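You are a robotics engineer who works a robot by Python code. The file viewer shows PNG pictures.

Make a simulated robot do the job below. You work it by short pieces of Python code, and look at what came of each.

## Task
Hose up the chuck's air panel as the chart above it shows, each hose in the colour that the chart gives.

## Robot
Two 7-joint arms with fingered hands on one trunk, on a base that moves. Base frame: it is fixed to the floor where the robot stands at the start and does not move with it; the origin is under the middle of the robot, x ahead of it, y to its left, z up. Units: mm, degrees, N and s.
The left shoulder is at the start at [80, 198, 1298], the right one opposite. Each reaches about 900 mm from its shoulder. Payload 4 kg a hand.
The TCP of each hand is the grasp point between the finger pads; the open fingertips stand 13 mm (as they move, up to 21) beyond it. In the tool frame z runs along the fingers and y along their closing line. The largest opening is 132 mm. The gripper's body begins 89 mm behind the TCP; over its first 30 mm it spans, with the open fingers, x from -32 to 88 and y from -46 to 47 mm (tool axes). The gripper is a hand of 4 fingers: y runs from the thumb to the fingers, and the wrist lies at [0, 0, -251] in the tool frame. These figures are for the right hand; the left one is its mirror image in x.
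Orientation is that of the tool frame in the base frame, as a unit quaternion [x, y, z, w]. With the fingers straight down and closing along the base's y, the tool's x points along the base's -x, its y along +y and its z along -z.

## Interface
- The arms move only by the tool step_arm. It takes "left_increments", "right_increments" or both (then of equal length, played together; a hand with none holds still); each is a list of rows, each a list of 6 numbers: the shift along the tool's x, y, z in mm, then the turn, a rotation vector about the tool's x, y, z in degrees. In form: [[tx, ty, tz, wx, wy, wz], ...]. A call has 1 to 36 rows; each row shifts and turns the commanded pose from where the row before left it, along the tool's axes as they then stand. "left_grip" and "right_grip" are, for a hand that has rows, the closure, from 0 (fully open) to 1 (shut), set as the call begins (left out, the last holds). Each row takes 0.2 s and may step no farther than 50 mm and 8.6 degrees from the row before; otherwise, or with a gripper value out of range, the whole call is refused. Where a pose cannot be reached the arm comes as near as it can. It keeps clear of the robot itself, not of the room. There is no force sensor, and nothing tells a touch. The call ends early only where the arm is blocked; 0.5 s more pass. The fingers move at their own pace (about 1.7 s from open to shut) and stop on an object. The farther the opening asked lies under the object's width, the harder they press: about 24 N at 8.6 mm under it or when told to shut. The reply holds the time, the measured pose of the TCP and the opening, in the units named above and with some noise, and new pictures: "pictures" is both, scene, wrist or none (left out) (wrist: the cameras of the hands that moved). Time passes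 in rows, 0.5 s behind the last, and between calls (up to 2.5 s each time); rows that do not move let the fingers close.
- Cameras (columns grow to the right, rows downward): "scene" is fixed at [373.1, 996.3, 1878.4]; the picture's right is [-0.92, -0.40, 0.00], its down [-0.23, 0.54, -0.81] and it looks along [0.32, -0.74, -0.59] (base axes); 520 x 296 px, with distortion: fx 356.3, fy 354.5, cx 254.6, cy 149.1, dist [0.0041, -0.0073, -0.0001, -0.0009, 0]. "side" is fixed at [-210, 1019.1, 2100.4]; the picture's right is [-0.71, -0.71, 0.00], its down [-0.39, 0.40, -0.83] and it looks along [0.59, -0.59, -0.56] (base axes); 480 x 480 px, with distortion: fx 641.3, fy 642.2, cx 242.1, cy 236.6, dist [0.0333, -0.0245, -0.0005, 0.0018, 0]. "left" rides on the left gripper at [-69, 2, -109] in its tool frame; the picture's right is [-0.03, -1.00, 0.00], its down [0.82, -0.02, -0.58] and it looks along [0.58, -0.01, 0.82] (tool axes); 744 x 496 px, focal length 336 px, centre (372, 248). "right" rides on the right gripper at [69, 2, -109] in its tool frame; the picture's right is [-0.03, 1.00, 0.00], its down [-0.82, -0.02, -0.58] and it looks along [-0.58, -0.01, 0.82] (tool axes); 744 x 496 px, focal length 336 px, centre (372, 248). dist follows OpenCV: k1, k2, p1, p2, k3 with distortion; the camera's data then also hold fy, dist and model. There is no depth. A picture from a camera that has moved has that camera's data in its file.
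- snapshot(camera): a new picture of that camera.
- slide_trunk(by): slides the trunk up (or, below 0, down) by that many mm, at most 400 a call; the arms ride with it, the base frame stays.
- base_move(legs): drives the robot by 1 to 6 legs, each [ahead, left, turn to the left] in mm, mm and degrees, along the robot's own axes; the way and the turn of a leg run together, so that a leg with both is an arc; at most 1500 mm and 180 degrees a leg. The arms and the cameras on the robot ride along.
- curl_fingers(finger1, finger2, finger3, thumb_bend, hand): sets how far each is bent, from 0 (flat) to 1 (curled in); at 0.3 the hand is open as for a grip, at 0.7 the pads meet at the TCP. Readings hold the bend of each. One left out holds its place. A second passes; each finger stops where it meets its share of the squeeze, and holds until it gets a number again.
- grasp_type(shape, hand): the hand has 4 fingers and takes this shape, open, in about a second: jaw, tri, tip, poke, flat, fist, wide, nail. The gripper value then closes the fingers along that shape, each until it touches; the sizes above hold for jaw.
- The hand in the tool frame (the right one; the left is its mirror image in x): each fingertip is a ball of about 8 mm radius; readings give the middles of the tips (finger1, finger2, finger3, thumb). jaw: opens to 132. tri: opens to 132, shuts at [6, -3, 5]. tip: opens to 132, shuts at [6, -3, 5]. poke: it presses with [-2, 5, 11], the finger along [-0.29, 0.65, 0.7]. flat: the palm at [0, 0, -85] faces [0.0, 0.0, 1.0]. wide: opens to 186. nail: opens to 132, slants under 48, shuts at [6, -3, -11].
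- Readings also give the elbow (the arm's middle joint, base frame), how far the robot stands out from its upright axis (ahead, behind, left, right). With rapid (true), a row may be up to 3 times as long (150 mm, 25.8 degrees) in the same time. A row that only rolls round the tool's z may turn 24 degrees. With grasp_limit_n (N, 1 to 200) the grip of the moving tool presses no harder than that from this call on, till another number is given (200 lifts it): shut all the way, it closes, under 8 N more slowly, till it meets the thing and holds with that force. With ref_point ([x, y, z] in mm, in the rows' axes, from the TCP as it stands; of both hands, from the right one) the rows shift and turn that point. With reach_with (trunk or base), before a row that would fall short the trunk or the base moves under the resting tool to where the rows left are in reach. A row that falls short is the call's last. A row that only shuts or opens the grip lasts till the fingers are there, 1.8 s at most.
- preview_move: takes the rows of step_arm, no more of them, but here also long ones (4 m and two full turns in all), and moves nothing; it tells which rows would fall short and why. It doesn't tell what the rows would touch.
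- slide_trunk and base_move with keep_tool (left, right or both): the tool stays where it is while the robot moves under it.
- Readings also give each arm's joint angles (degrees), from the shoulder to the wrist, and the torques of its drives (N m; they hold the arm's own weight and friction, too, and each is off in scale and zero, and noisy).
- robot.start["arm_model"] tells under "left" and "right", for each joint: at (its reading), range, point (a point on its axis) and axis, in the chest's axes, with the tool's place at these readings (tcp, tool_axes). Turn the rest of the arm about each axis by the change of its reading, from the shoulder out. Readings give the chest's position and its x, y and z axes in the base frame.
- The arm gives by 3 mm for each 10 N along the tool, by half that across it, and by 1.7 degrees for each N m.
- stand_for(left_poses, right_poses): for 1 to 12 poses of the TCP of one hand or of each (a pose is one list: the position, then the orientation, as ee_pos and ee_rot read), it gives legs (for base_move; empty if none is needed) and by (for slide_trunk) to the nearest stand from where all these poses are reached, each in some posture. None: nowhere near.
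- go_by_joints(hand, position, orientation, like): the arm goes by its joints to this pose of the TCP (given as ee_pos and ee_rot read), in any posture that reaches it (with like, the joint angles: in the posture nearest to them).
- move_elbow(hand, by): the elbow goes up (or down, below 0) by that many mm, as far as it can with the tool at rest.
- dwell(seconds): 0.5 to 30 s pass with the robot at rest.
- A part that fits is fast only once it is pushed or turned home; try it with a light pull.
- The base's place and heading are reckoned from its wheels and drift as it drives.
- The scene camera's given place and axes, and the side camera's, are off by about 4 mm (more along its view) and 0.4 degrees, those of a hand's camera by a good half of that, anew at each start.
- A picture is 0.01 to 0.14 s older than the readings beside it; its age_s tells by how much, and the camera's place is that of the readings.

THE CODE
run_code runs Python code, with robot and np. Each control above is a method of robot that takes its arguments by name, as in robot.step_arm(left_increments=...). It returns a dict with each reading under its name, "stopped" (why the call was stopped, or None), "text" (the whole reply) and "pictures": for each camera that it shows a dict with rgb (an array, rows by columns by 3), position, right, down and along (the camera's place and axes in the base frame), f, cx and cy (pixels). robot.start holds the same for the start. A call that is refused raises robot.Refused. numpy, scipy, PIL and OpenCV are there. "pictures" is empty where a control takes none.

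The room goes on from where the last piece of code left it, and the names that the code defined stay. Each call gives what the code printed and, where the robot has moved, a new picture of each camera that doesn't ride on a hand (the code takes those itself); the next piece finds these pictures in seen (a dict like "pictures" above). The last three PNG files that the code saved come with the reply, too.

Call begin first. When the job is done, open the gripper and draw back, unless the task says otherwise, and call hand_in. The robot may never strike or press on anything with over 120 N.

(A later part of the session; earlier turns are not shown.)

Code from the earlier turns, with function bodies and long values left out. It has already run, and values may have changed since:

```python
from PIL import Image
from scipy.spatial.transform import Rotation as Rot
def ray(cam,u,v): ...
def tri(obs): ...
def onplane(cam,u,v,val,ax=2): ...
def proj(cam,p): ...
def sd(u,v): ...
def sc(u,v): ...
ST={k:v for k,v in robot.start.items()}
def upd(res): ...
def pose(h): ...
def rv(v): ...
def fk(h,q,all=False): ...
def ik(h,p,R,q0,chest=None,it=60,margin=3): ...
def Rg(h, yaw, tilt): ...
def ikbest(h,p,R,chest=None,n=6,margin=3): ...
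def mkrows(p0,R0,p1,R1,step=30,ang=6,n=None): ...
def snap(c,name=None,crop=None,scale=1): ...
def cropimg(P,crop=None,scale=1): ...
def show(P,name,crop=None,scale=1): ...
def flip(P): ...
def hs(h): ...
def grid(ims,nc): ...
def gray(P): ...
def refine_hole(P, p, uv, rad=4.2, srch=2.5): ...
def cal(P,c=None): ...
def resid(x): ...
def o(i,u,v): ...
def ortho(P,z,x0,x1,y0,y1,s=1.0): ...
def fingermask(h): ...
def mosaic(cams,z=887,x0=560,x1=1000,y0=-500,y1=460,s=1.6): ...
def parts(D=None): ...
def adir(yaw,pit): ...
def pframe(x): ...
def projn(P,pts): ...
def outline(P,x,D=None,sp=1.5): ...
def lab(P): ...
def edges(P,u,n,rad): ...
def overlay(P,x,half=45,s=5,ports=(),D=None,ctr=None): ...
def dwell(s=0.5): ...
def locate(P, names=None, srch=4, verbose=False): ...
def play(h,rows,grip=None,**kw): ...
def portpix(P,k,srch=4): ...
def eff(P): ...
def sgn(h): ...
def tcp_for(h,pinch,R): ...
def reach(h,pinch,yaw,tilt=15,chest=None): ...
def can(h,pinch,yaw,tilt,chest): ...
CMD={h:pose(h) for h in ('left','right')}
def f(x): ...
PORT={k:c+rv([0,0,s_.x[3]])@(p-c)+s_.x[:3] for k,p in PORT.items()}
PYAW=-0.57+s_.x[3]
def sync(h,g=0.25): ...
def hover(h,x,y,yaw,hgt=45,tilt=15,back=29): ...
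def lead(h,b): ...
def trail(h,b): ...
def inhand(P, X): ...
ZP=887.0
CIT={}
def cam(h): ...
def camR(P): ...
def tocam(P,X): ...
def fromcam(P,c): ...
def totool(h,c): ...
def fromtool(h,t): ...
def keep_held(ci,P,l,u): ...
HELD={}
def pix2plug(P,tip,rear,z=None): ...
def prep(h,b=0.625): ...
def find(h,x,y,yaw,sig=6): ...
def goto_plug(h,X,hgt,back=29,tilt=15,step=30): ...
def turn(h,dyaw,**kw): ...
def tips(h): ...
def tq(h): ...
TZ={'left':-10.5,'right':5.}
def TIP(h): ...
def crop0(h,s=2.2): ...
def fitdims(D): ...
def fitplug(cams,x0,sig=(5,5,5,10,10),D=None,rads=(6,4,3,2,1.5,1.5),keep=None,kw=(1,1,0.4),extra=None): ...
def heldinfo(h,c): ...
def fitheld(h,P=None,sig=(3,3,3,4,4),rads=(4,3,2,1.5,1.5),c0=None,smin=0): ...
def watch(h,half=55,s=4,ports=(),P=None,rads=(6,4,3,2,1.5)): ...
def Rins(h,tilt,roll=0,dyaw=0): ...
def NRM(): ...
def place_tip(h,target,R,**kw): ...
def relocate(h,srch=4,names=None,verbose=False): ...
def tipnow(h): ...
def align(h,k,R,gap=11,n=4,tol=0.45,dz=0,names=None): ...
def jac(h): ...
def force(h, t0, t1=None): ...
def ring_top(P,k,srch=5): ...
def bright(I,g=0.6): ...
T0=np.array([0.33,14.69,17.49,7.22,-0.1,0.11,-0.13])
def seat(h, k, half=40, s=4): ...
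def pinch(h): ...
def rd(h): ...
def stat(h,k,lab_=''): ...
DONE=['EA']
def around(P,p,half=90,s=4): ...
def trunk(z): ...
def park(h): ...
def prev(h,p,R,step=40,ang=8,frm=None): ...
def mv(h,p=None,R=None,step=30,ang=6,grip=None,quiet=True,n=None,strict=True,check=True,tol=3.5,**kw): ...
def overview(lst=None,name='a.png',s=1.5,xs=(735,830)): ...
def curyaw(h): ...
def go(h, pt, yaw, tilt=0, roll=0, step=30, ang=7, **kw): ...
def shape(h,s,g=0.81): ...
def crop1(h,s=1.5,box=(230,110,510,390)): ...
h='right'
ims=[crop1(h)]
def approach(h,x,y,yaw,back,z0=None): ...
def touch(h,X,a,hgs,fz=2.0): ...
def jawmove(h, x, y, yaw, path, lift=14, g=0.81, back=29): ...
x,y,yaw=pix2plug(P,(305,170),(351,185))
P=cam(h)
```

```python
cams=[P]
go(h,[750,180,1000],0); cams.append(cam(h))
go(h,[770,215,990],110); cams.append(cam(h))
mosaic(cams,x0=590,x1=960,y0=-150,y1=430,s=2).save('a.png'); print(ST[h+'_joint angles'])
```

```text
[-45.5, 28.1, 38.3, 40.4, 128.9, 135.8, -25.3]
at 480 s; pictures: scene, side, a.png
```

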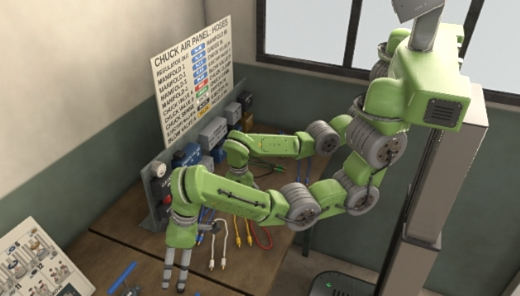

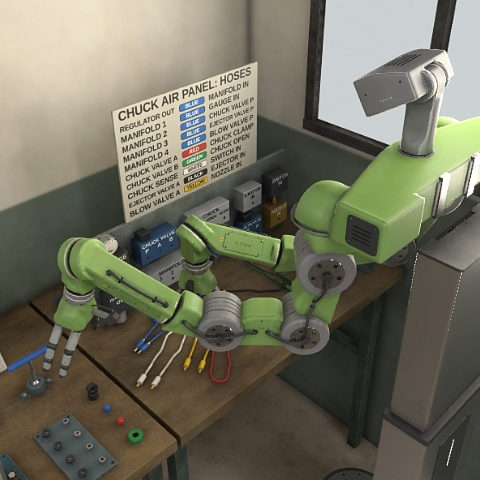

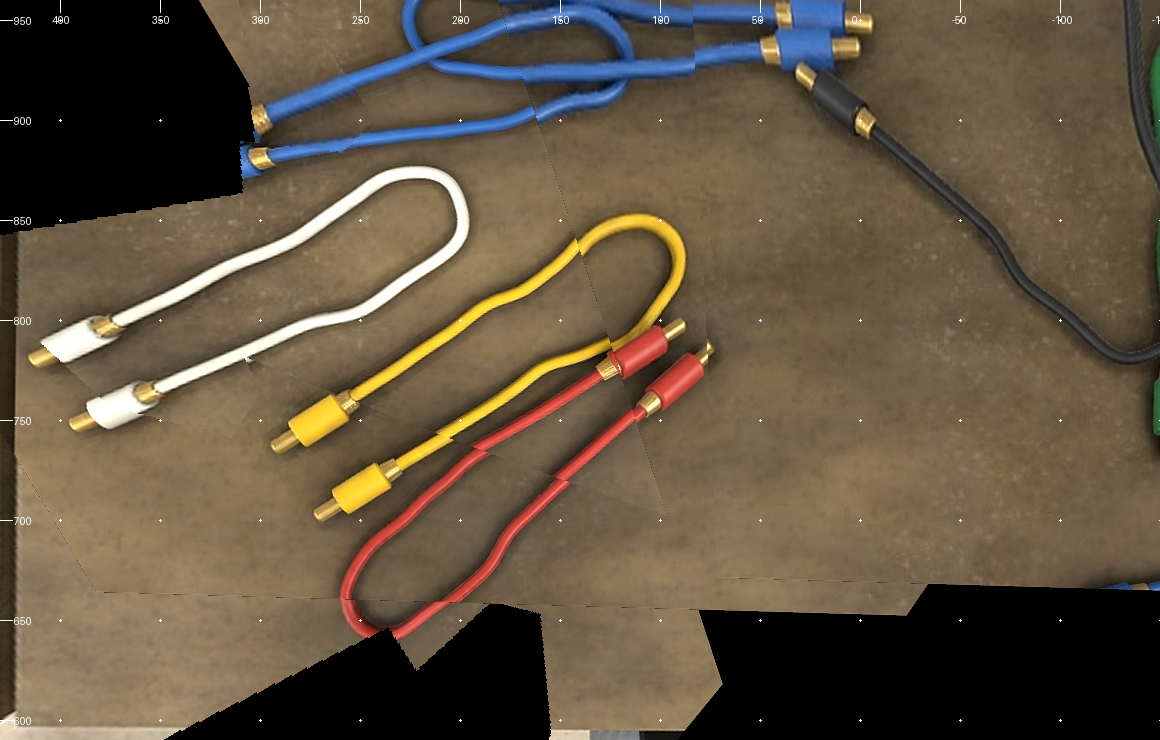

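```python
def jawmove(h,x,y,yaw,path,lift=5,g=0.84,back=58,flipyaw=0):
    shape(h,'jaw',g); P,X,a=approach(h,x,y,yaw,back); ims=[overlay(P,X,140,1.5,ctr=a(X,0))]
    touch(h,X,a,(3,2,1,0,-1))
    play(h,[[0]*6],grip=1.0,grasp_limit_n=10); dwell(0.8)
    go(h,a(X,lift),X[3],step=8); ims.append(crop1(h))
    for w in path:
        X=np.array([w[0],w[1],ZP,w[2],0]); go(h,a(X,w[3] if len(w)>3 else lift),w[2],step=15,ang=6)
    go(h,a(X,3.5),X[3],step=10); ims.append(crop1(h)); play(h,[[0]*6],grip=g,grasp_limit_n=20); go(h,a(X,45),X[3],step=15)
    P=cam(h); X,q=fitplug([P],X,sig=(8,8,0.2,12,0.5),rads=(10,8,6,4,3,2,1.5)); print('laid at',X,'q %.2f'%q); ims.append(bright(cropimg(P,None,420/496),0.8))
    I=Image.fromarray(np.hstack([np.array(i) for i in ims])); I.resize((int(I.width*.8),int(I.height*.8)),Image.LANCZOS).save('a.png'); return X,P
go(h,[780,-150,1000],100)
XC,P=jawmove('right',749,-277,150,[(738,-328,165)])
```

```text
plug [ 749.97 -275.33  887.    147.18   -0.03] q 0.92
plug [ 750.86 -276.36  886.99  147.37   -0.03] q 0.91
down at 1.0 Fz -3.7
laid at [ 736.94 -328.34  887.    165.13   -0.01] q 0.92
at 499 s; pictures: scene, side, a.png
```

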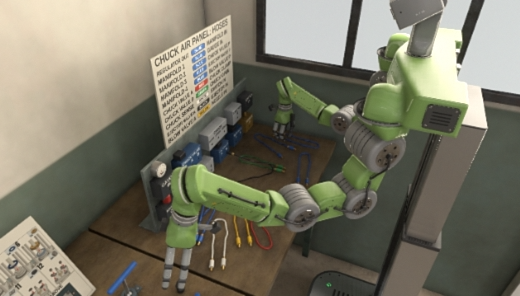

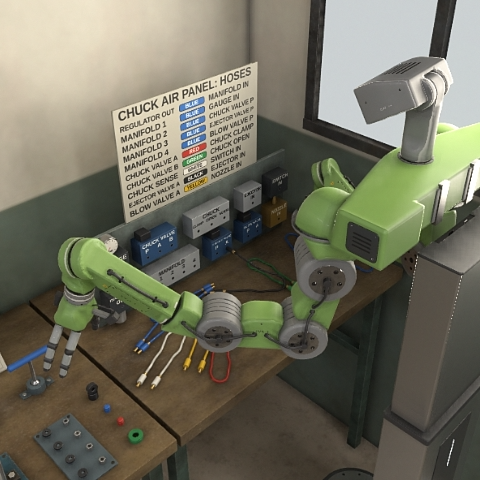

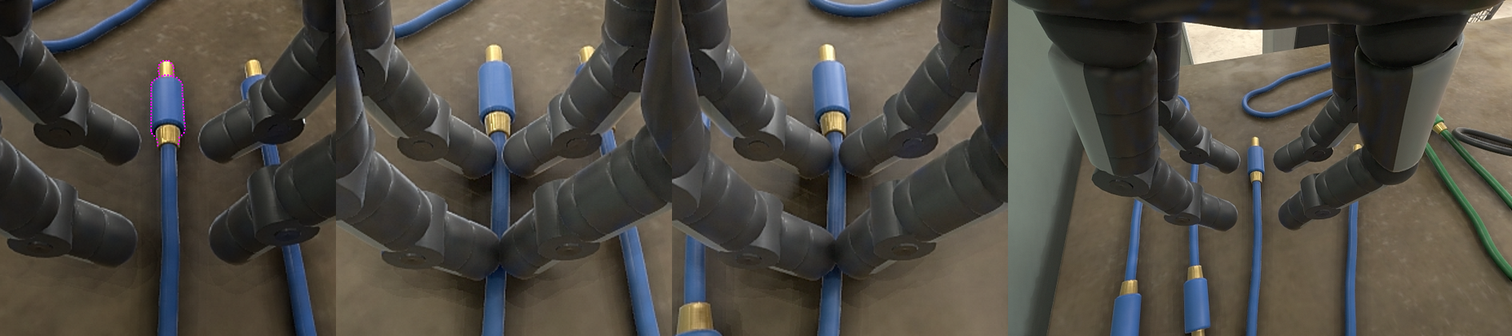

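```python
def nailpick(h,x,y,yaw,back=33,g=0.81,lift=70,z0=None):
    shape(h,'nail',g); P,X,a=approach(h,x,y,yaw,back,z0); ims=[overlay(P,X,140,1.2,ctr=a(X,0))]
    touch(h,X,a,(2,1,0,-1,-2),fz=1.8)
    play(h,[[0]*6],grip=1.0,grasp_limit_n=5); dwell(1.5)
    HELD[h]=fromtool(h,(np.array([-sgn(h)*(18+back),0,-9.5]),np.array([-sgn(h),0,0.03])))
    mv(h,CMD[h][0]+[0,0,16],step=8); ims.append(watch(h,56,3,rads=(8,6,4,3,2,1.5)))
    mv(h,CMD[h][0]+[0,0,lift-16],step=12); ims.append(watch(h,56,3)); print(tips(h)[:,1])
    return ims
def held_ok(h):
    t=tips(h); g=t[1,1]-t[2,1]
    if g<20: raise RuntimeError('plug lost, gap %.1f'%g)
def carry(h,pts):
    for w in pts: go(h,w[:3],w[3],*w[4:],step=18,ang=6); held_ok(h)
def front(h,k,roll=0,tilt=7,gap=40):
    s,y,z,dr,sd_=heldinfo(h,HELD[h]); R=Rins(h,tilt,roll,dyaw=-sgn(h)*sd_)
    place_tip(h,PORT[k]-gap*NRM(),R,step=15,ang=5); sync(h,0.3); held_ok(h)
    P=relocate(h,srch=7,names=[n for n in PORT if n not in DONE],verbose=True); watch(h,P=P)
    s,y,z,dr,sd_=heldinfo(h,HELD[h]); R=Rins(h,tilt,roll,dyaw=-sgn(h)*sd_)
    P=align(h,k,R,names=[n for n in PORT if n not in DONE]); return R,bright(watch(h,56,3,P=P,ports=[k]),0.8),P
def row(ims,name='a.png'):
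    H=max(i.height for i in ims); Image.fromarray(np.hstack([np.array(i.resize((int(i.width*H/i.height),H))) for i in ims])).save(name)
h='right'
ims=nailpick(h,770,-243,150)
carry(h,[(830,-230,965,75),(880,-200,965,0)])
R,im,P=front(h,'BP'); row(ims+[im]); show(P,'b.png')
```

```text
plug [ 772.25 -242.72  887.    146.66   -0.01] q 0.92
plug [ 772.38 -242.81  887.01  146.83   -0.02] q 0.90
down at -1.0 Fz -4.6
held q 0.87 s 32.1 y -0.3 z -10.5 droop 0.3 side 0.6 | X [ 773.1  -243.31  901.87  147.44   -0.22]
held q 0.88 s 31.9 y -0.3 z -10.5 droop 0.8 side 0.7 | X [ 773.27 -243.46  955.58  147.53   -0.74]
[  7.8  12.3 -12.3  -9. ]
[('BA', array([ 1.5, -1.9]), 60), ('BP', array([ 1. , -1.8]), 68)]
held q 0.89 s 31.5 y -0.2 z -10.5 droop 0.2 side 0.2 | X [ 942.58 -192.85  953.7    -0.96    6.69]
align BP err [-0.98  0.69  0.12] ports 4
align BP err [-0.37  0.42  0.61] ports 4
align BP err [-0.57 -0.88 -0.58] ports 4
align BP err [-0.26 -0.47 -0.3 ] ports 4
held q 0.88 s 31.5 y -0.2 z -10.5 droop 0.2 side 0.3 | X [ 970.83 -194.03  954.52   -0.64    6.82]
at 522 s; pictures: scene, side, a.png, b.png
```

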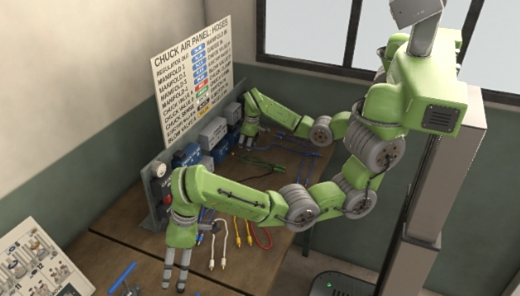

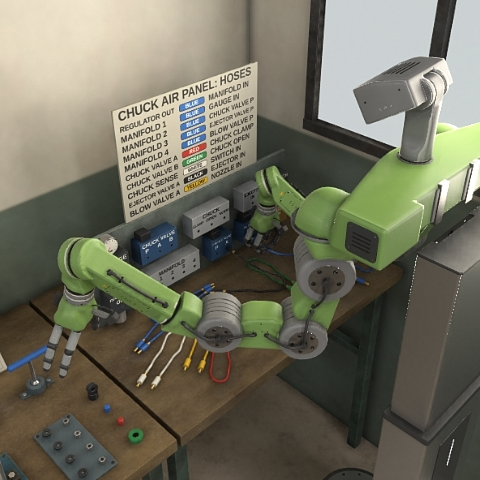

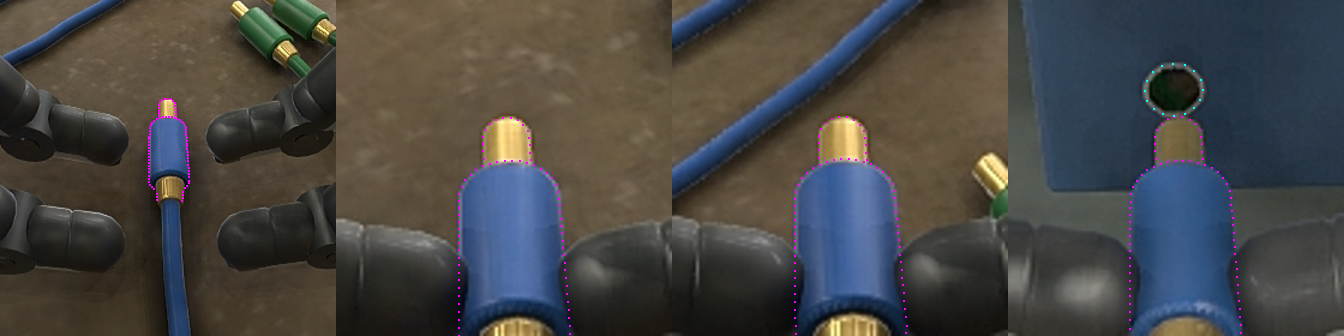

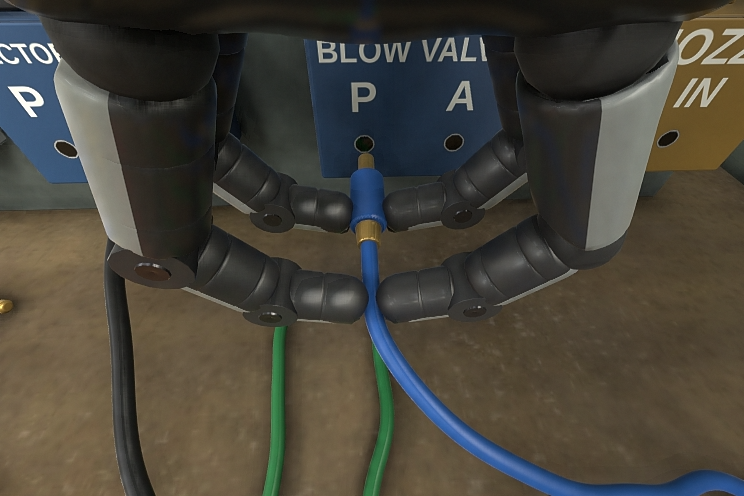

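```python
def relocate(h,srch=4,names=None,verbose=False,gain=1.0):
    P=locate(cam(h),srch=srch,names=names,verbose=verbose); R=camR(P)@CIT[h][1].T; p=P['position']-R@CIT[h][0]; p0,R0=CMD[h]
    t,a=totool(h,HELD[h]); P['tip']=p+R@t
    CMD[h]=(p0+gain*(p-p0),rv(gain*Rot.from_matrix(R@R0.T).as_rotvec(degrees=True))@R0); return P
def align(h,k,R,gap=11,names=None):
    out=[]
    for g,gn in ((gap+8,0.6),(gap+4,0.45),(gap,0.4)):
        tg=PORT[k]-g*NRM(); place_tip(h,tg,R,step=8); P=relocate(h,names=names,gain=gn); out.append((np.round(P['tip']-tg,1).tolist(),P['nports']))
    print('align',k,out); return P
def Rfor(h,tilt,roll):
    return Rins(h,tilt,roll,dyaw=-sgn(h)*heldinfo(h,HELD[h])[4])
def front(h,k,roll=0,tilt=5,gap=35):
    free=[n for n in PORT if n not in DONE]
    place_tip(h,PORT[k]-gap*NRM(),Rfor(h,tilt,roll),step=15,ang=5); sync(h,0.3); held_ok(h)
    P=relocate(h,srch=7,names=free); print('ports',P['nports'],'shift',P['shift']); watch(h,P=P)
    P=align(h,k,Rfor(h,tilt,roll),names=free); return bright(watch(h,56,3,P=P,ports=[k]),0.8)
def shot(h): return bright(cropimg(hs(h),(316,125,428,237),3),0.75)
def enter(h,k,roll=0,tilt=5):
    global T0
    R=Rfor(h,tilt,roll); s=heldinfo(h,HELD[h])[0]
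    place_tip(h,PORT[k]-3*NRM(),R,step=4); T0=tq(h); ims=[shot(h)]
    for d in (2,5):
        place_tip(h,PORT[k]+d*NRM(),R,step=3,tol=9); print('cmd %d depth %.1f F'%(d,s-(PORT[k]-rd(h))@NRM()),force(h,T0))
    ims.append(shot(h)); return ims
def home(h,k,roll=0,t0=5,t1=12,grip=14):
    s,y,z,dr,sd_=heldinfo(h,HELD[h]); m=np.array([TIP(h)[0],y,z]); log=[]; ims=[]
    def at(d,t,lev=1.0):
        R=Rfor(h,t,roll); tt,a=totool(h,HELD[h]); pa=PORT[k]+(d-s)*NRM()-R@m; pb=PORT[k]+d*NRM()-Rfor(h,t0,roll)@(tt-m)-R@m
        mv(h,lev*pa+(1-lev)*pb,R,step=4,ang=3,tol=30,check=False); dep=s-(PORT[k]-rd(h))@NRM(); F=force(h,T0); log.append('%g:%.1f/%.0fN'%(d,dep,F[0])); return dep,F[0]
    play(h,[[0]*6]*2,grip=1.0,grasp_limit_n=grip)
    at(7,t0+(t1-t0)*0.3,0.5); dep,F=at(9,t0+(t1-t0)*0.6); ims.append(shot(h))
    if dep<2 and F>7: print(log); row(ims,'c.png'); raise RuntimeError('not entering')
    d=9; n_home=0
    while d<29:
        d+=2; dep,F=at(d,t1)
        if dep>12.6 and F>9: n_home+=1
        if n_home>=2 or F>26: break
    ims.append(shot(h)); print('push',log); log=[]
    for dd in (15,11,9,7):
        dep,F=at(dd,t1)
        if F<-4: break
    ims.append(shot(h)); at(13.5,t1); print('pull',log); return ims
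def release(h,k,up=26,back=45):
    play(h,[[0]*6],grip=0.815,grasp_limit_n=20); p,R=CMD[h]; mv(h,p-R[:,2]*up-4*NRM(),step=8,tol=5); mv(h,CMD[h][0]-back*NRM()+[0,0,12],step=20); sync(h,0.4)
    if k not in DONE: DONE.append(k)
    P=locate(cam(h),names=[n for n in PORT if n not in DONE]); X,q=fitplug([P],np.r_[PORT[k]+13.5*NRM(),PYAW,0],sig=(3,.3,.15,1,0.5),keep=lambda ci,P,l,u:l[:,0]<-13)
    print(k,'seated depth %.1f q %.2f ports %d'%((X[:3]-PORT[k])@NRM(),q,P['nports'])); return P,bright(overlay(P,X,56,3,ports=[PORT[k]],ctr=PORT[k]-15*NRM()),0.75)
im=front(h,'BP',gap=22); ims=[im]+enter(h,'BP'); row(ims)
```

```text
ports 3 shift [-0.03  0.31  0.1 ]
held q 0.89 s 31.5 y -0.2 z -10.5 droop 0.1 side 0.3 | X [ 960.46 -192.65  955.68   -0.42    4.99]
align BP [([-0.3, -0.0, 0.3], 4), ([0.4, 0.2, 0.0], 4), ([0.3, 0.1, 0.2], 4)]
held q 0.86 s 31.5 y -0.2 z -10.5 droop 0.0 side 0.3 | X [ 971.48 -193.53  955.01   -0.36    4.97]
cmd 2 depth 3.0 F [ 2.19 -0.07  0.34]
cmd 5 depth 2.9 F [ 6.25  0.44 -0.  ]
at 526 s; pictures: scene, side, a.png
```

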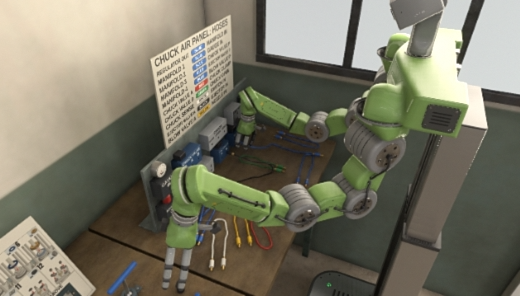

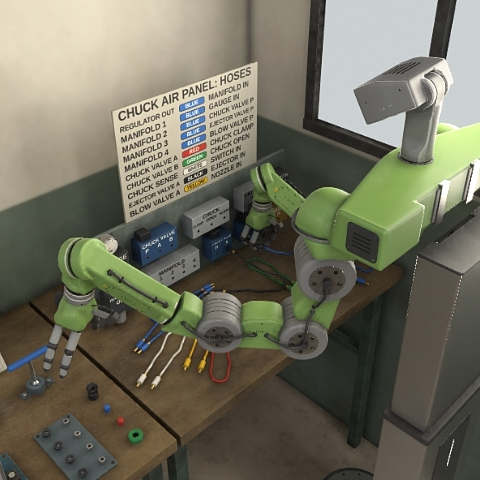

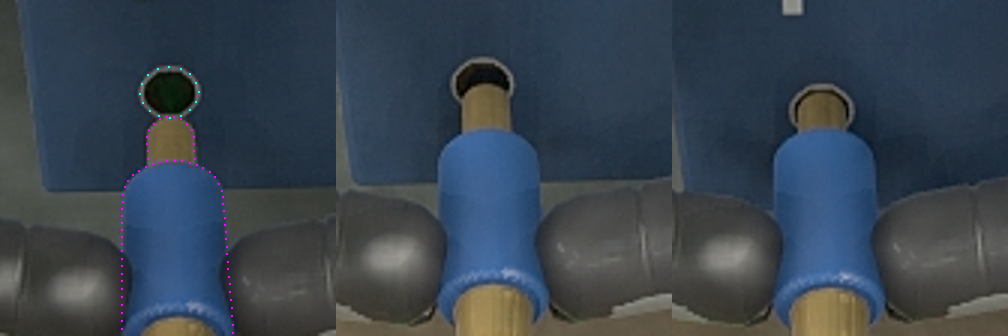

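```python
ims=home(h,'BP'); row(ims)
```

```text
push ['7:5.1/8N', '9:8.8/6N', '11:8.2/10N', '13:8.6/14N', '15:8.0/16N', '17:11.7/19N', '19:16.7/14N', '21:17.0/16N']
pull ['15:16.3/5N', '11:14.6/-6N', '13.5:14.8/-2N']
at 533 s; pictures: scene, side, a.png
```

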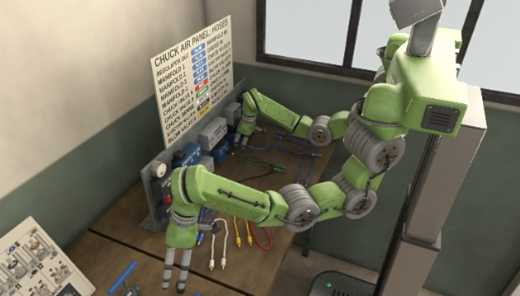

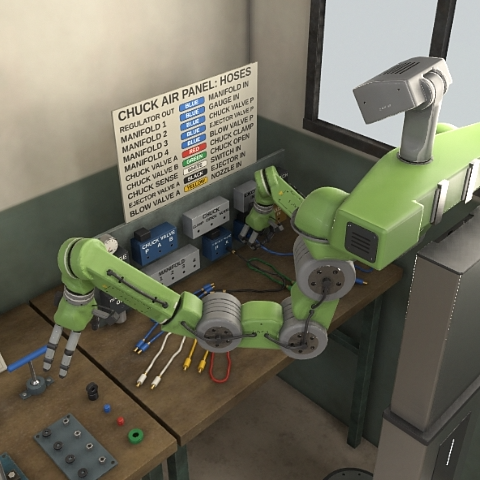

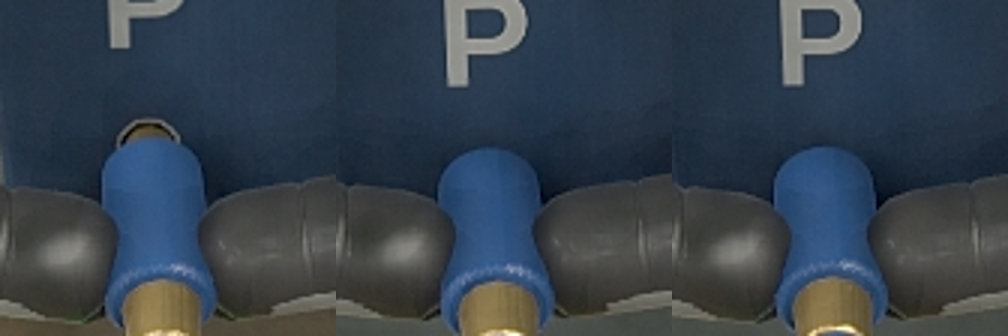

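```python
P,im=release(h,'BP')
go(h,[790,-230,1010],0); upd(robot.grasp_type(shape='jaw',hand=h)); TZ[h]=5.
def look(h,pts,name='a.png',s=1.6,**kw):
    if ST[h+'_shape']!='jaw' or ST[h+'_width']<120: upd(robot.grasp_type(shape='jaw',hand=h)); TZ[h]=5.
    cams=[]
    for p in pts:
        go(h,p[:3],p[3] if len(p)>3 else 0,step=40,ang=8); cams.append(cam(h))
    if name: mosaic(cams,s=s,**kw).save(name)
    return cams
cams=look(h,[(760,-300,1010),(760,-150,1010),(790,-20,1010)],x0=660,y0=-480,y1=160)
row([im,cropimg(cams[1])],'b.png')
```

```text
BP seated depth 13.5 q 0.84 ports 1
at 543 s; pictures: scene, side, a.png, b.png
```

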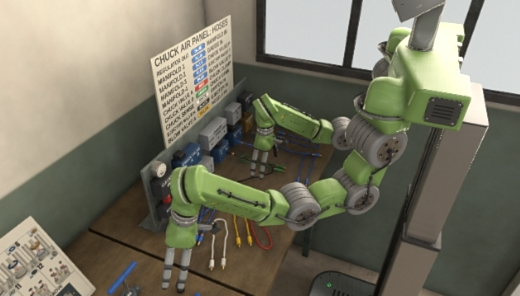

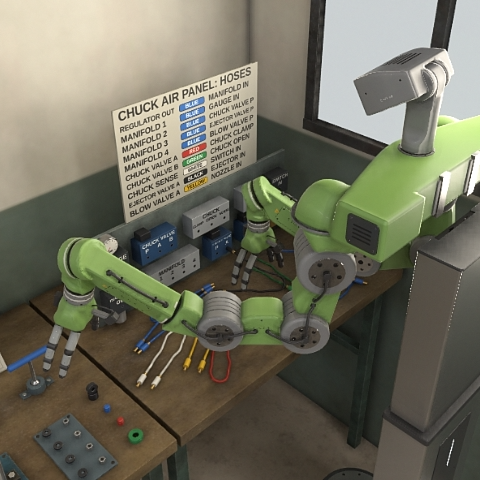

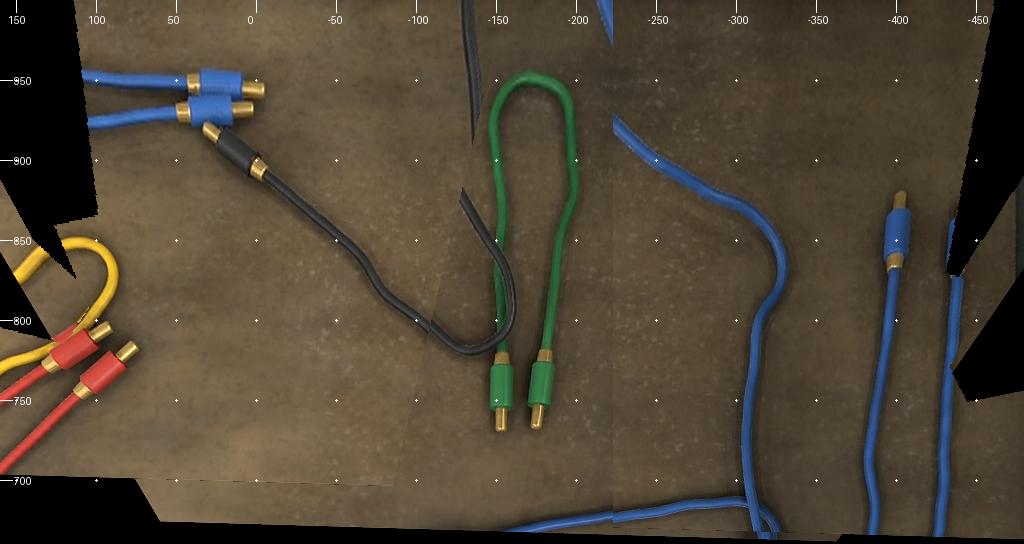

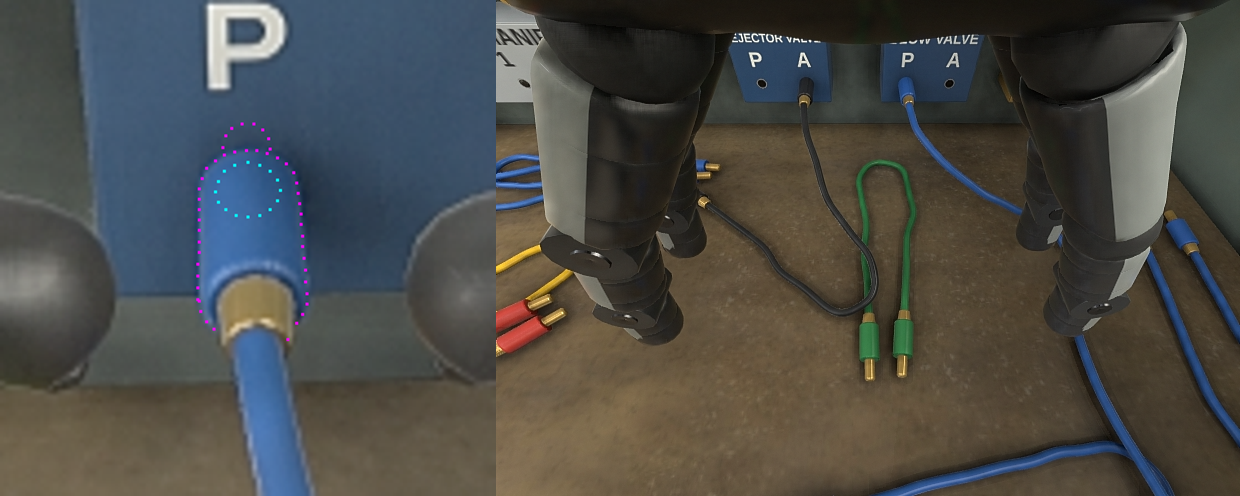

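```python
ims=nailpick(h,921,31,47)
carry(h,[(860,-20,1000,30),(870,-120,1060,10),(890,-210,1072,0)])
ims.append(front(h,'EJ',tilt=2)); P=cam(h); ims+=enter(h,'EJ',tilt=2); grid(ims,6).save('a.png'); show(P,'b.png')
```

```text
plug [921.88  31.09 887.    51.62   0.02] q 0.56
plug [922.64  31.19 887.    51.69   0.  ] q 0.59
down at -1.0 Fz -4.2
held q 0.75 s 34.0 y 0.3 z -10.5 droop 0.7 side 0.8 | X [922.66  32.39 901.6   52.41  -0.67]
held q 0.85 s 33.7 y 0.3 z -10.5 droop 0.6 side 1.1 | X [922.37  32.26 955.68  52.68  -0.55]
[  9.3  13.  -12.7 -10. ]
ports 3 shift [-0.46 -0.88 -0.85]
held q 0.80 s 33.6 y 0.3 z -10.5 droop 0.5 side 1.5 | X [ 946.8  -213.98 1068.72   -0.08    1.57]
align EJ [([0.6, 0.2, -0.2], 3), ([-0.3, 0.2, -0.7], 3), ([0.5, 0.3, -0.1], 2)]
held q 0.82 s 33.5 y 0.3 z -10.5 droop 0.8 side 1.5 | X [ 971.57 -213.36 1069.44   -0.5     1.25]
cmd 2 depth 2.2 F [ 0.94  0.06 -0.99]
cmd 5 depth 4.1 F [ 3.11  0.26 -1.12]
at 569 s; pictures: scene, side, b.png
```

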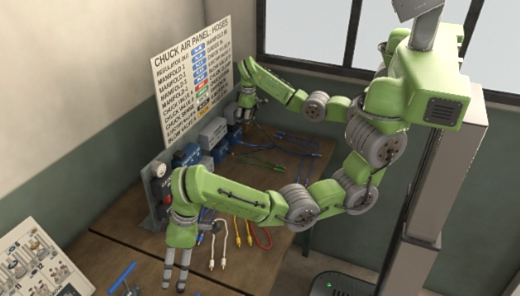

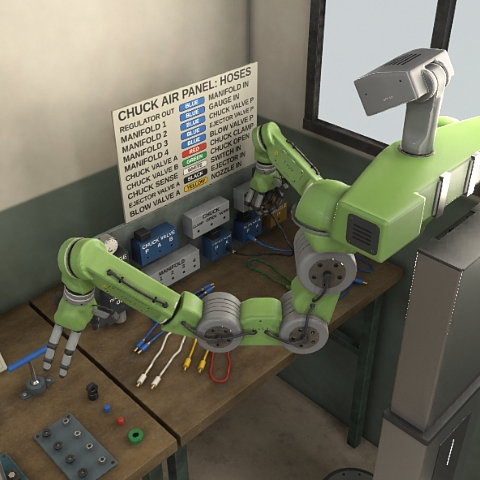

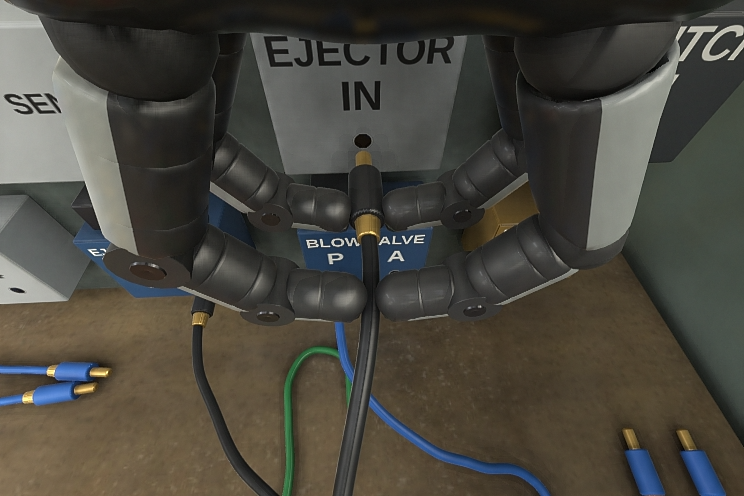

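```python
def row(ims,name='a.png',W=1500):
    H=max(i.height for i in ims); I=Image.fromarray(np.hstack([np.array(i.resize((int(i.width*H/i.height),H))) for i in ims]))
    if I.width>W: I=I.resize((W,int(I.height*W/I.width)),Image.LANCZOS)
    I.save(name)
ims=ims[-1:]+home(h,'EJ',t0=2,t1=4); P,im=release(h,'EJ'); row(ims+[im])
go(h,[780,-230,1110],0,15); go(h,[720,-280,990],0)
cams=look(h,[(720,-290,990,-100),(720,-250,990,0)],name='b.png',x0=580,x1=900,y0=-480,y1=-50,s=2)
```

```text
push ['7:5.1/4N', '9:7.8/3N', '11:8.6/5N', '13:10.1/8N', '15:9.7/10N', '17:12.3/14N', '19:14.4/8N', '21:14.8/13N', '23:15.7/16N']
pull ['15:14.8/1N', '11:14.6/-10N', '13.5:14.4/-7N']
EJ seated depth 13.9 q 0.76 ports 3
STOPPED: stopped in row 4 (right hand): the arm was blocked (arm near the robot's body); the commanded pose is now the measured one
NOTE ["stopped in row 4 (right hand): the arm was blocked (arm near the robot's body); the commanded pose is now the measured one"]
right at [ 706.4 -252.7  993.5] err [ 4.4 -2.7 -1.5] [ -0.35  -0.23 -33.83] w 132.1 q [ 10. -40.  82.  74. 112. 157.  46.]
Traceback (most recent call last):
  File "code71", line 8, in <module>
    cams=look(h,[(720,-290,990,-100),(720,-250,990,0)],name='b.png',x0=580,x1=900,y0=-480,y1=-50,s=2)
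  File "code69", line 8, in look
    go(h,p[:3],p[3] if len(p)>3 else 0,step=40,ang=8); cams.append(cam(h))
    ~~^^^^^^^^^^^^^^^^^^^^^^^^^^^^^^^^^^^^^^^^^^^^^^^
  File "code59", line 11, in go
    mv(h,tcp_for(h,c0+(pt-c0)*f,R),R,step=step,ang=ang,**kw)
    ~~^^^^^^^^^^^^^^^^^^^^^^^^^^^^^^^^^^^^^^^^^^^^^^^^^^^^^^
  File "code58", line 11, in mv
    if res.get('short') and strict: raise RuntimeError('fell short')
                                    ^^^^^^^^^^^^^^^^^^^^^^^^^^^^^^^^
RuntimeError: fell short
at 592 s; pictures: scene, side, a.png
```

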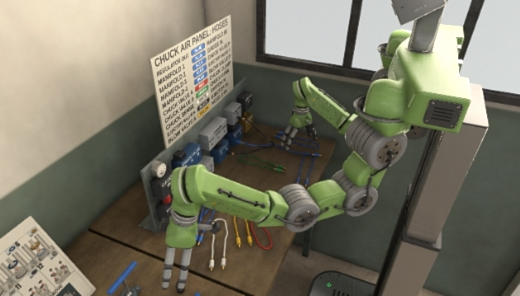

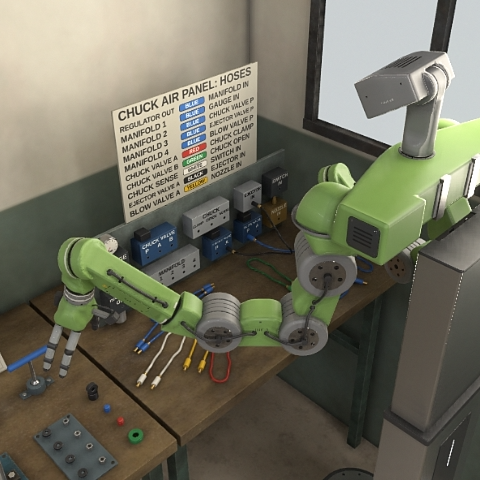

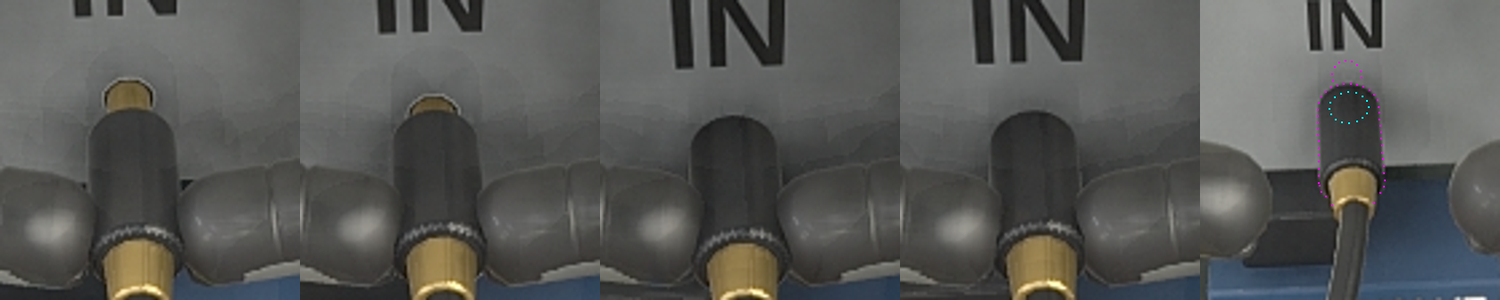

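```python
print(tq('right'),ST['right_elbow'],ST['chest position'])
go(h,[800,-240,1010],0)
def base(dx,dy=0):
    a={k:pose(k)[0] for k in CMD}; b=np.array(ST['robot x, y, heading']); res=upd(robot.base_move(legs=[[float(dx),float(dy),0]]))
    d=np.mean([pose(k)[0]-a[k] for k in CMD],0); d[2]=0; dh=ST['robot x, y, heading'][2]-b[2]
    for k in CMD: CMD[k]=(CMD[k][0]+d,rv([0,0,dh])@CMD[k][1]); sync(k,0.5)
    print('base',ST['robot x, y, heading'],'chest',ST['chest position'])
mv_old=mv
def mv(h,p=None,R=None,**kw):
    # keep the upper arm from folding back against the trunk
    if p is not None and kw.get('check',True):
        R_=CMD[h][1] if R is None else R; w=np.array(p)-251*R_[:,2]; c=np.array(ST['chest position']); sh=c+[80,-198*sgn(h),0]; d=np.linalg.norm(w-sh); w0=CMD[h][0]-251*CMD[h][1][:,2]
        out=(w[1]-sh[1])*-sgn(h)>-90
        if out and d<372 and d<np.linalg.norm(w0-sh): raise RuntimeError('too near the trunk: wrist %.0f from shoulder'%d)
    return mv_old(h,p,R,**kw)
base(-130)
cams=look(h,[(660,-290,990,-90),(660,-230,990,0),(660,-100,990,0)],name='b.png',x0=580,x1=900,y0=-480,y1=50,s=2); print(ST['right_joint angles'])
```

```text
[ 0.77  5.9  11.46  6.11 -0.11 -0.19  0.1 ] [416.7, -205.2, 1143.7] [310.3, 2.3, 1373.2]
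base [176.4, 0.8, 0.2] chest [175.4, 3.1, 1373.1]
[-13.7, -18.9, 74.0, 59.3, 117.0, 151.4, 40.9]
at 603 s; pictures: scene, side, b.png
```

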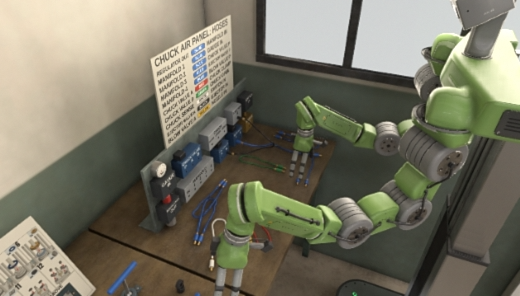

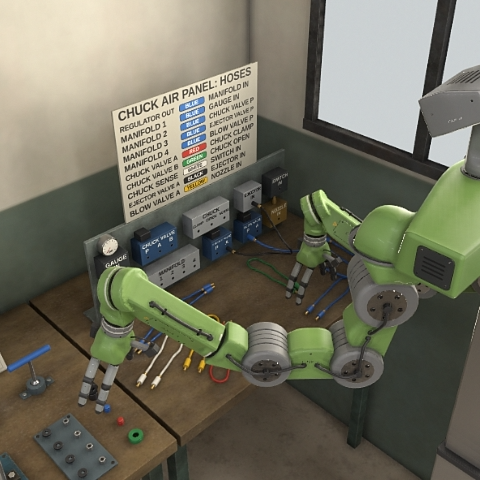

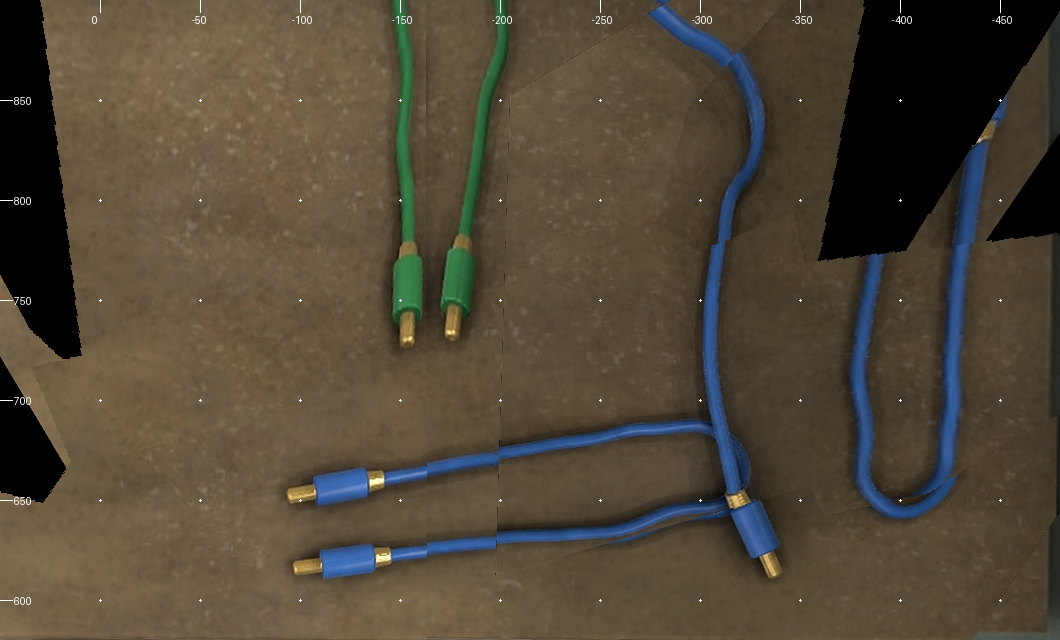

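```python
def hosegrab(h,x,y,yaw,g=0.84,lim=10):
    shape(h,'jaw',g)
    if pinch(h)[2]<950: go(h,[*pinch(h)[:2],955],curyaw(h))
    go(h,[x,y,950],yaw,step=40,ang=8); go(h,[x,y,905],yaw); im=crop1(h,1.2)
    X=np.array([x,y,ZP,yaw,0.]); a=lambda X,hg: np.array([X[0],X[1],ZP+hg])
    touch(h,X,a,(3,2,1,0,-1)); play(h,[[0]*6],grip=1.0,grasp_limit_n=lim); dwell(0.8); go(h,[x,y,900],yaw,step=8); return [im,crop1(h,1.2)]
def letgo(h,g=0.8,z=891,up=940):
    p=pinch(h); y=curyaw(h); go(h,[p[0],p[1],z],y,step=10); play(h,[[0]*6],grip=g,grasp_limit_n=20); go(h,[p[0],p[1],up],y,step=15)
ims=hosegrab(h,708,-306,182)
for w in [(715,-300,945,178),(720,-180,945,130),(730,-45,930,85),(728,-60,897,85)]: go(h,w[:3],w[3],step=15)
ims.append(crop1(h,1.2)); letgo(h); P=cam(h); row(ims); show(P,'b.png')
```

```text
down at 1.0 Fz -4.1
at 629 s; pictures: scene, side, a.png, b.png
```

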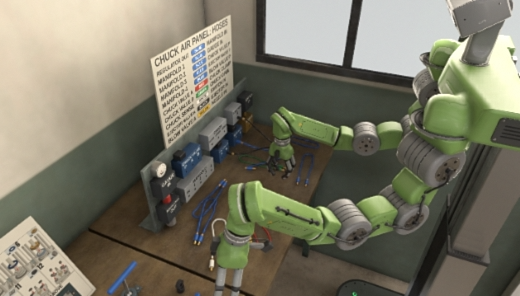

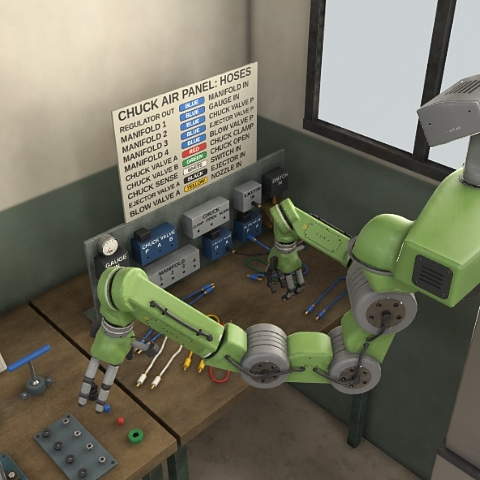

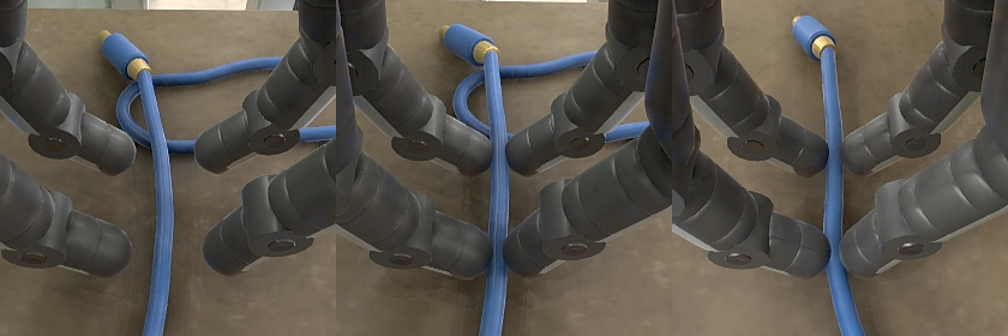

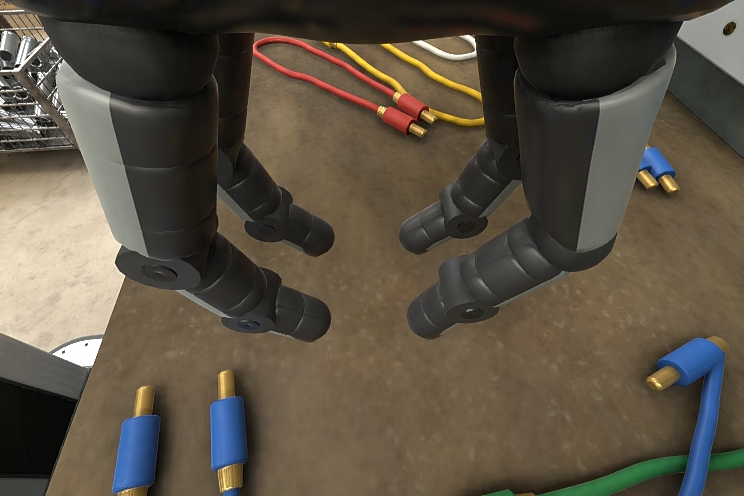

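```python
cams=look(h,[(760,-70,980,0),(800,-150,1000,80)],name=None)
mosaic(cams[:1],x0=680,x1=980,y0=-300,y1=100,s=2).save('a.png'); grid([c['rgb'] for c in cams],2).save('b.png')
```

```text
at 637 s; pictures: scene, side, a.png, b.png
```

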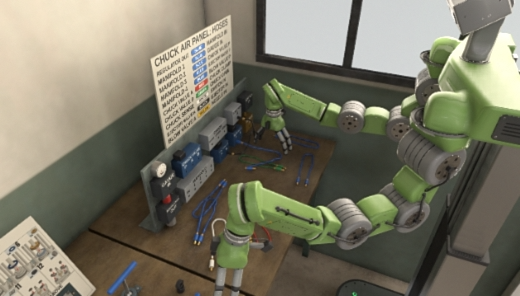

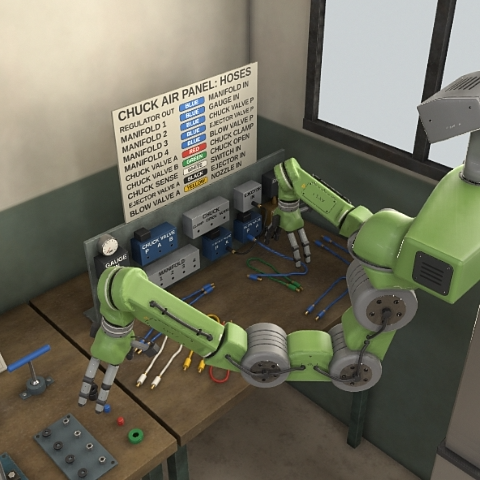

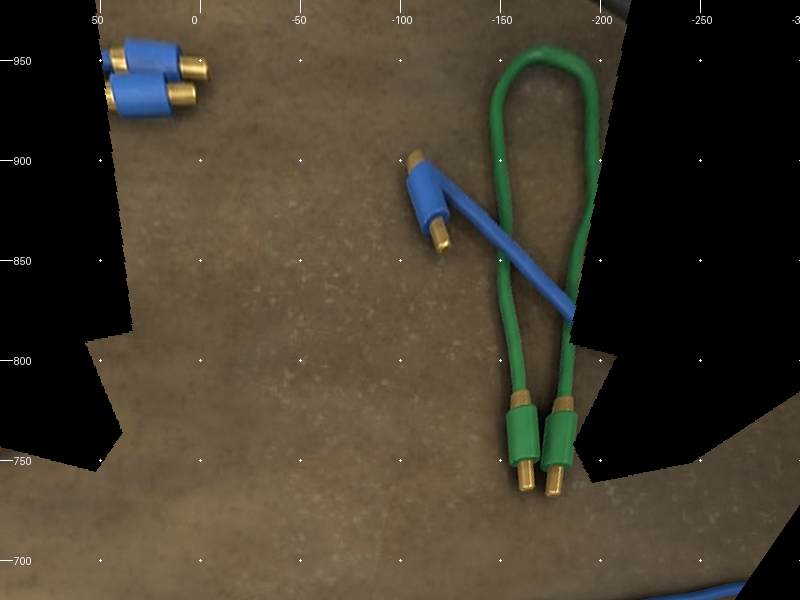

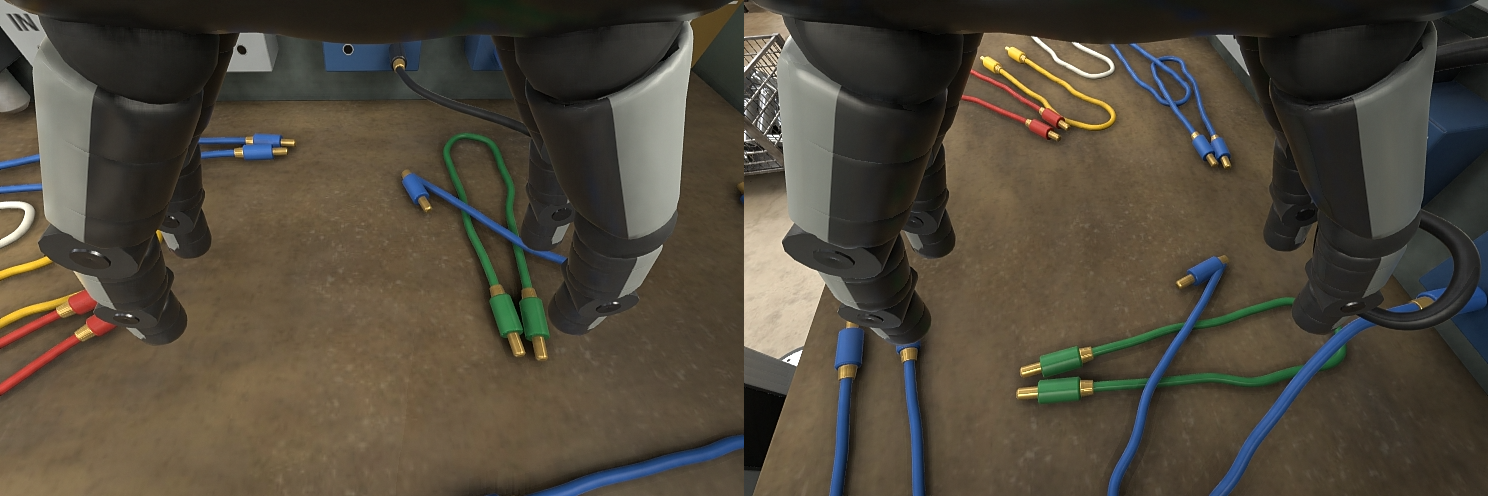

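```python
go(h,[700,-220,1020],0); base(110)
cams=look(h,[(760,-230,990,20)],name=None)
mosaic(cams,z=884,x0=700,x1=940,y0=-330,y1=-80,s=2.5).save('a.png'); show(cams[0],'b.png')
```

```text
base [286.8, 2.8, 0.2] chest [291.9, 3.1, 1377.3]
at 644 s; pictures: scene, side, a.png, b.png
```

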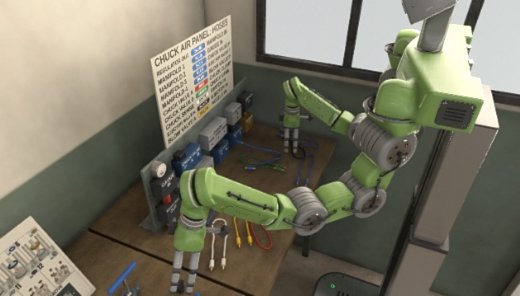

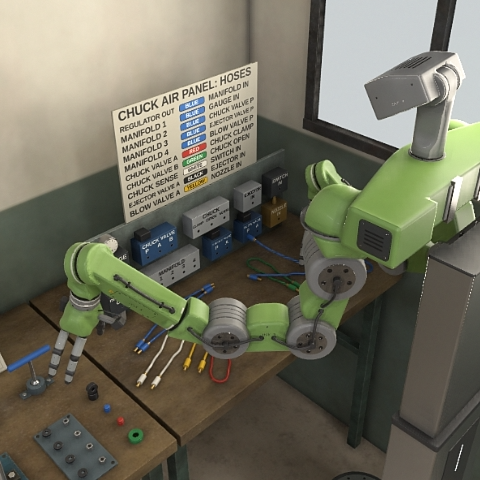

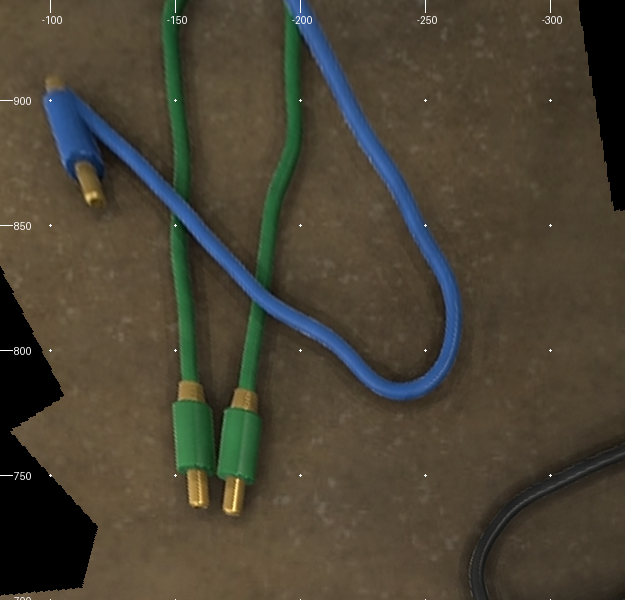

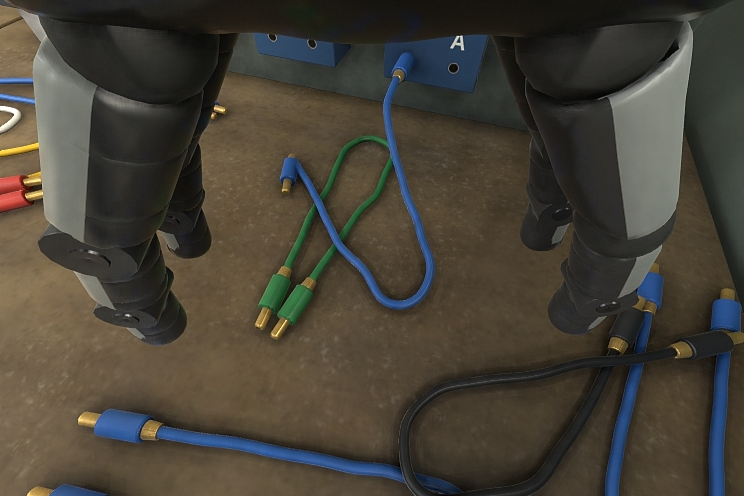

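```python
DONE=['BP']
P=cams[0]; x,y,yaw=pix2plug(P,(286,193),(291,157)); X,q=fitplug([P],[x,y,ZP,yaw,0],sig=(6,6,.2,12,.5)); print(X,q)
Fr=X[:3]-47.3*adir(X[3],0); print(Fr)
upd(robot.grasp_type(shape='poke',hand=h)); print(tips(h))
def poke_to(h,pt,yaw,step=15):
    R=Rg(h,yaw,0); t=tips(h)[3]; mv(h,np.array(pt,float)-R@t,R,step=step,ang=7)
a0=X[3]%360+14
p0=Fr+47*adir(a0,0)
poke_to(h,[p0[0],p0[1],950],45,30); sync(h); poke_to(h,[p0[0],p0[1],905],45); sync(h); show(cam(h),'a.png')
```

```text
[ 857.38 -119.92  887.   -162.01   -0.01] 0.8319607775057516
[ 902.37 -105.31  887.  ]
[[ 18.4   9.3 -30.6]
 [-18.2  10.6 -30.8]
 [-17.5  -8.8 -31.4]
 [  1.9   4.3   4.7]]
at 649 s; pictures: scene, side, a.png
```

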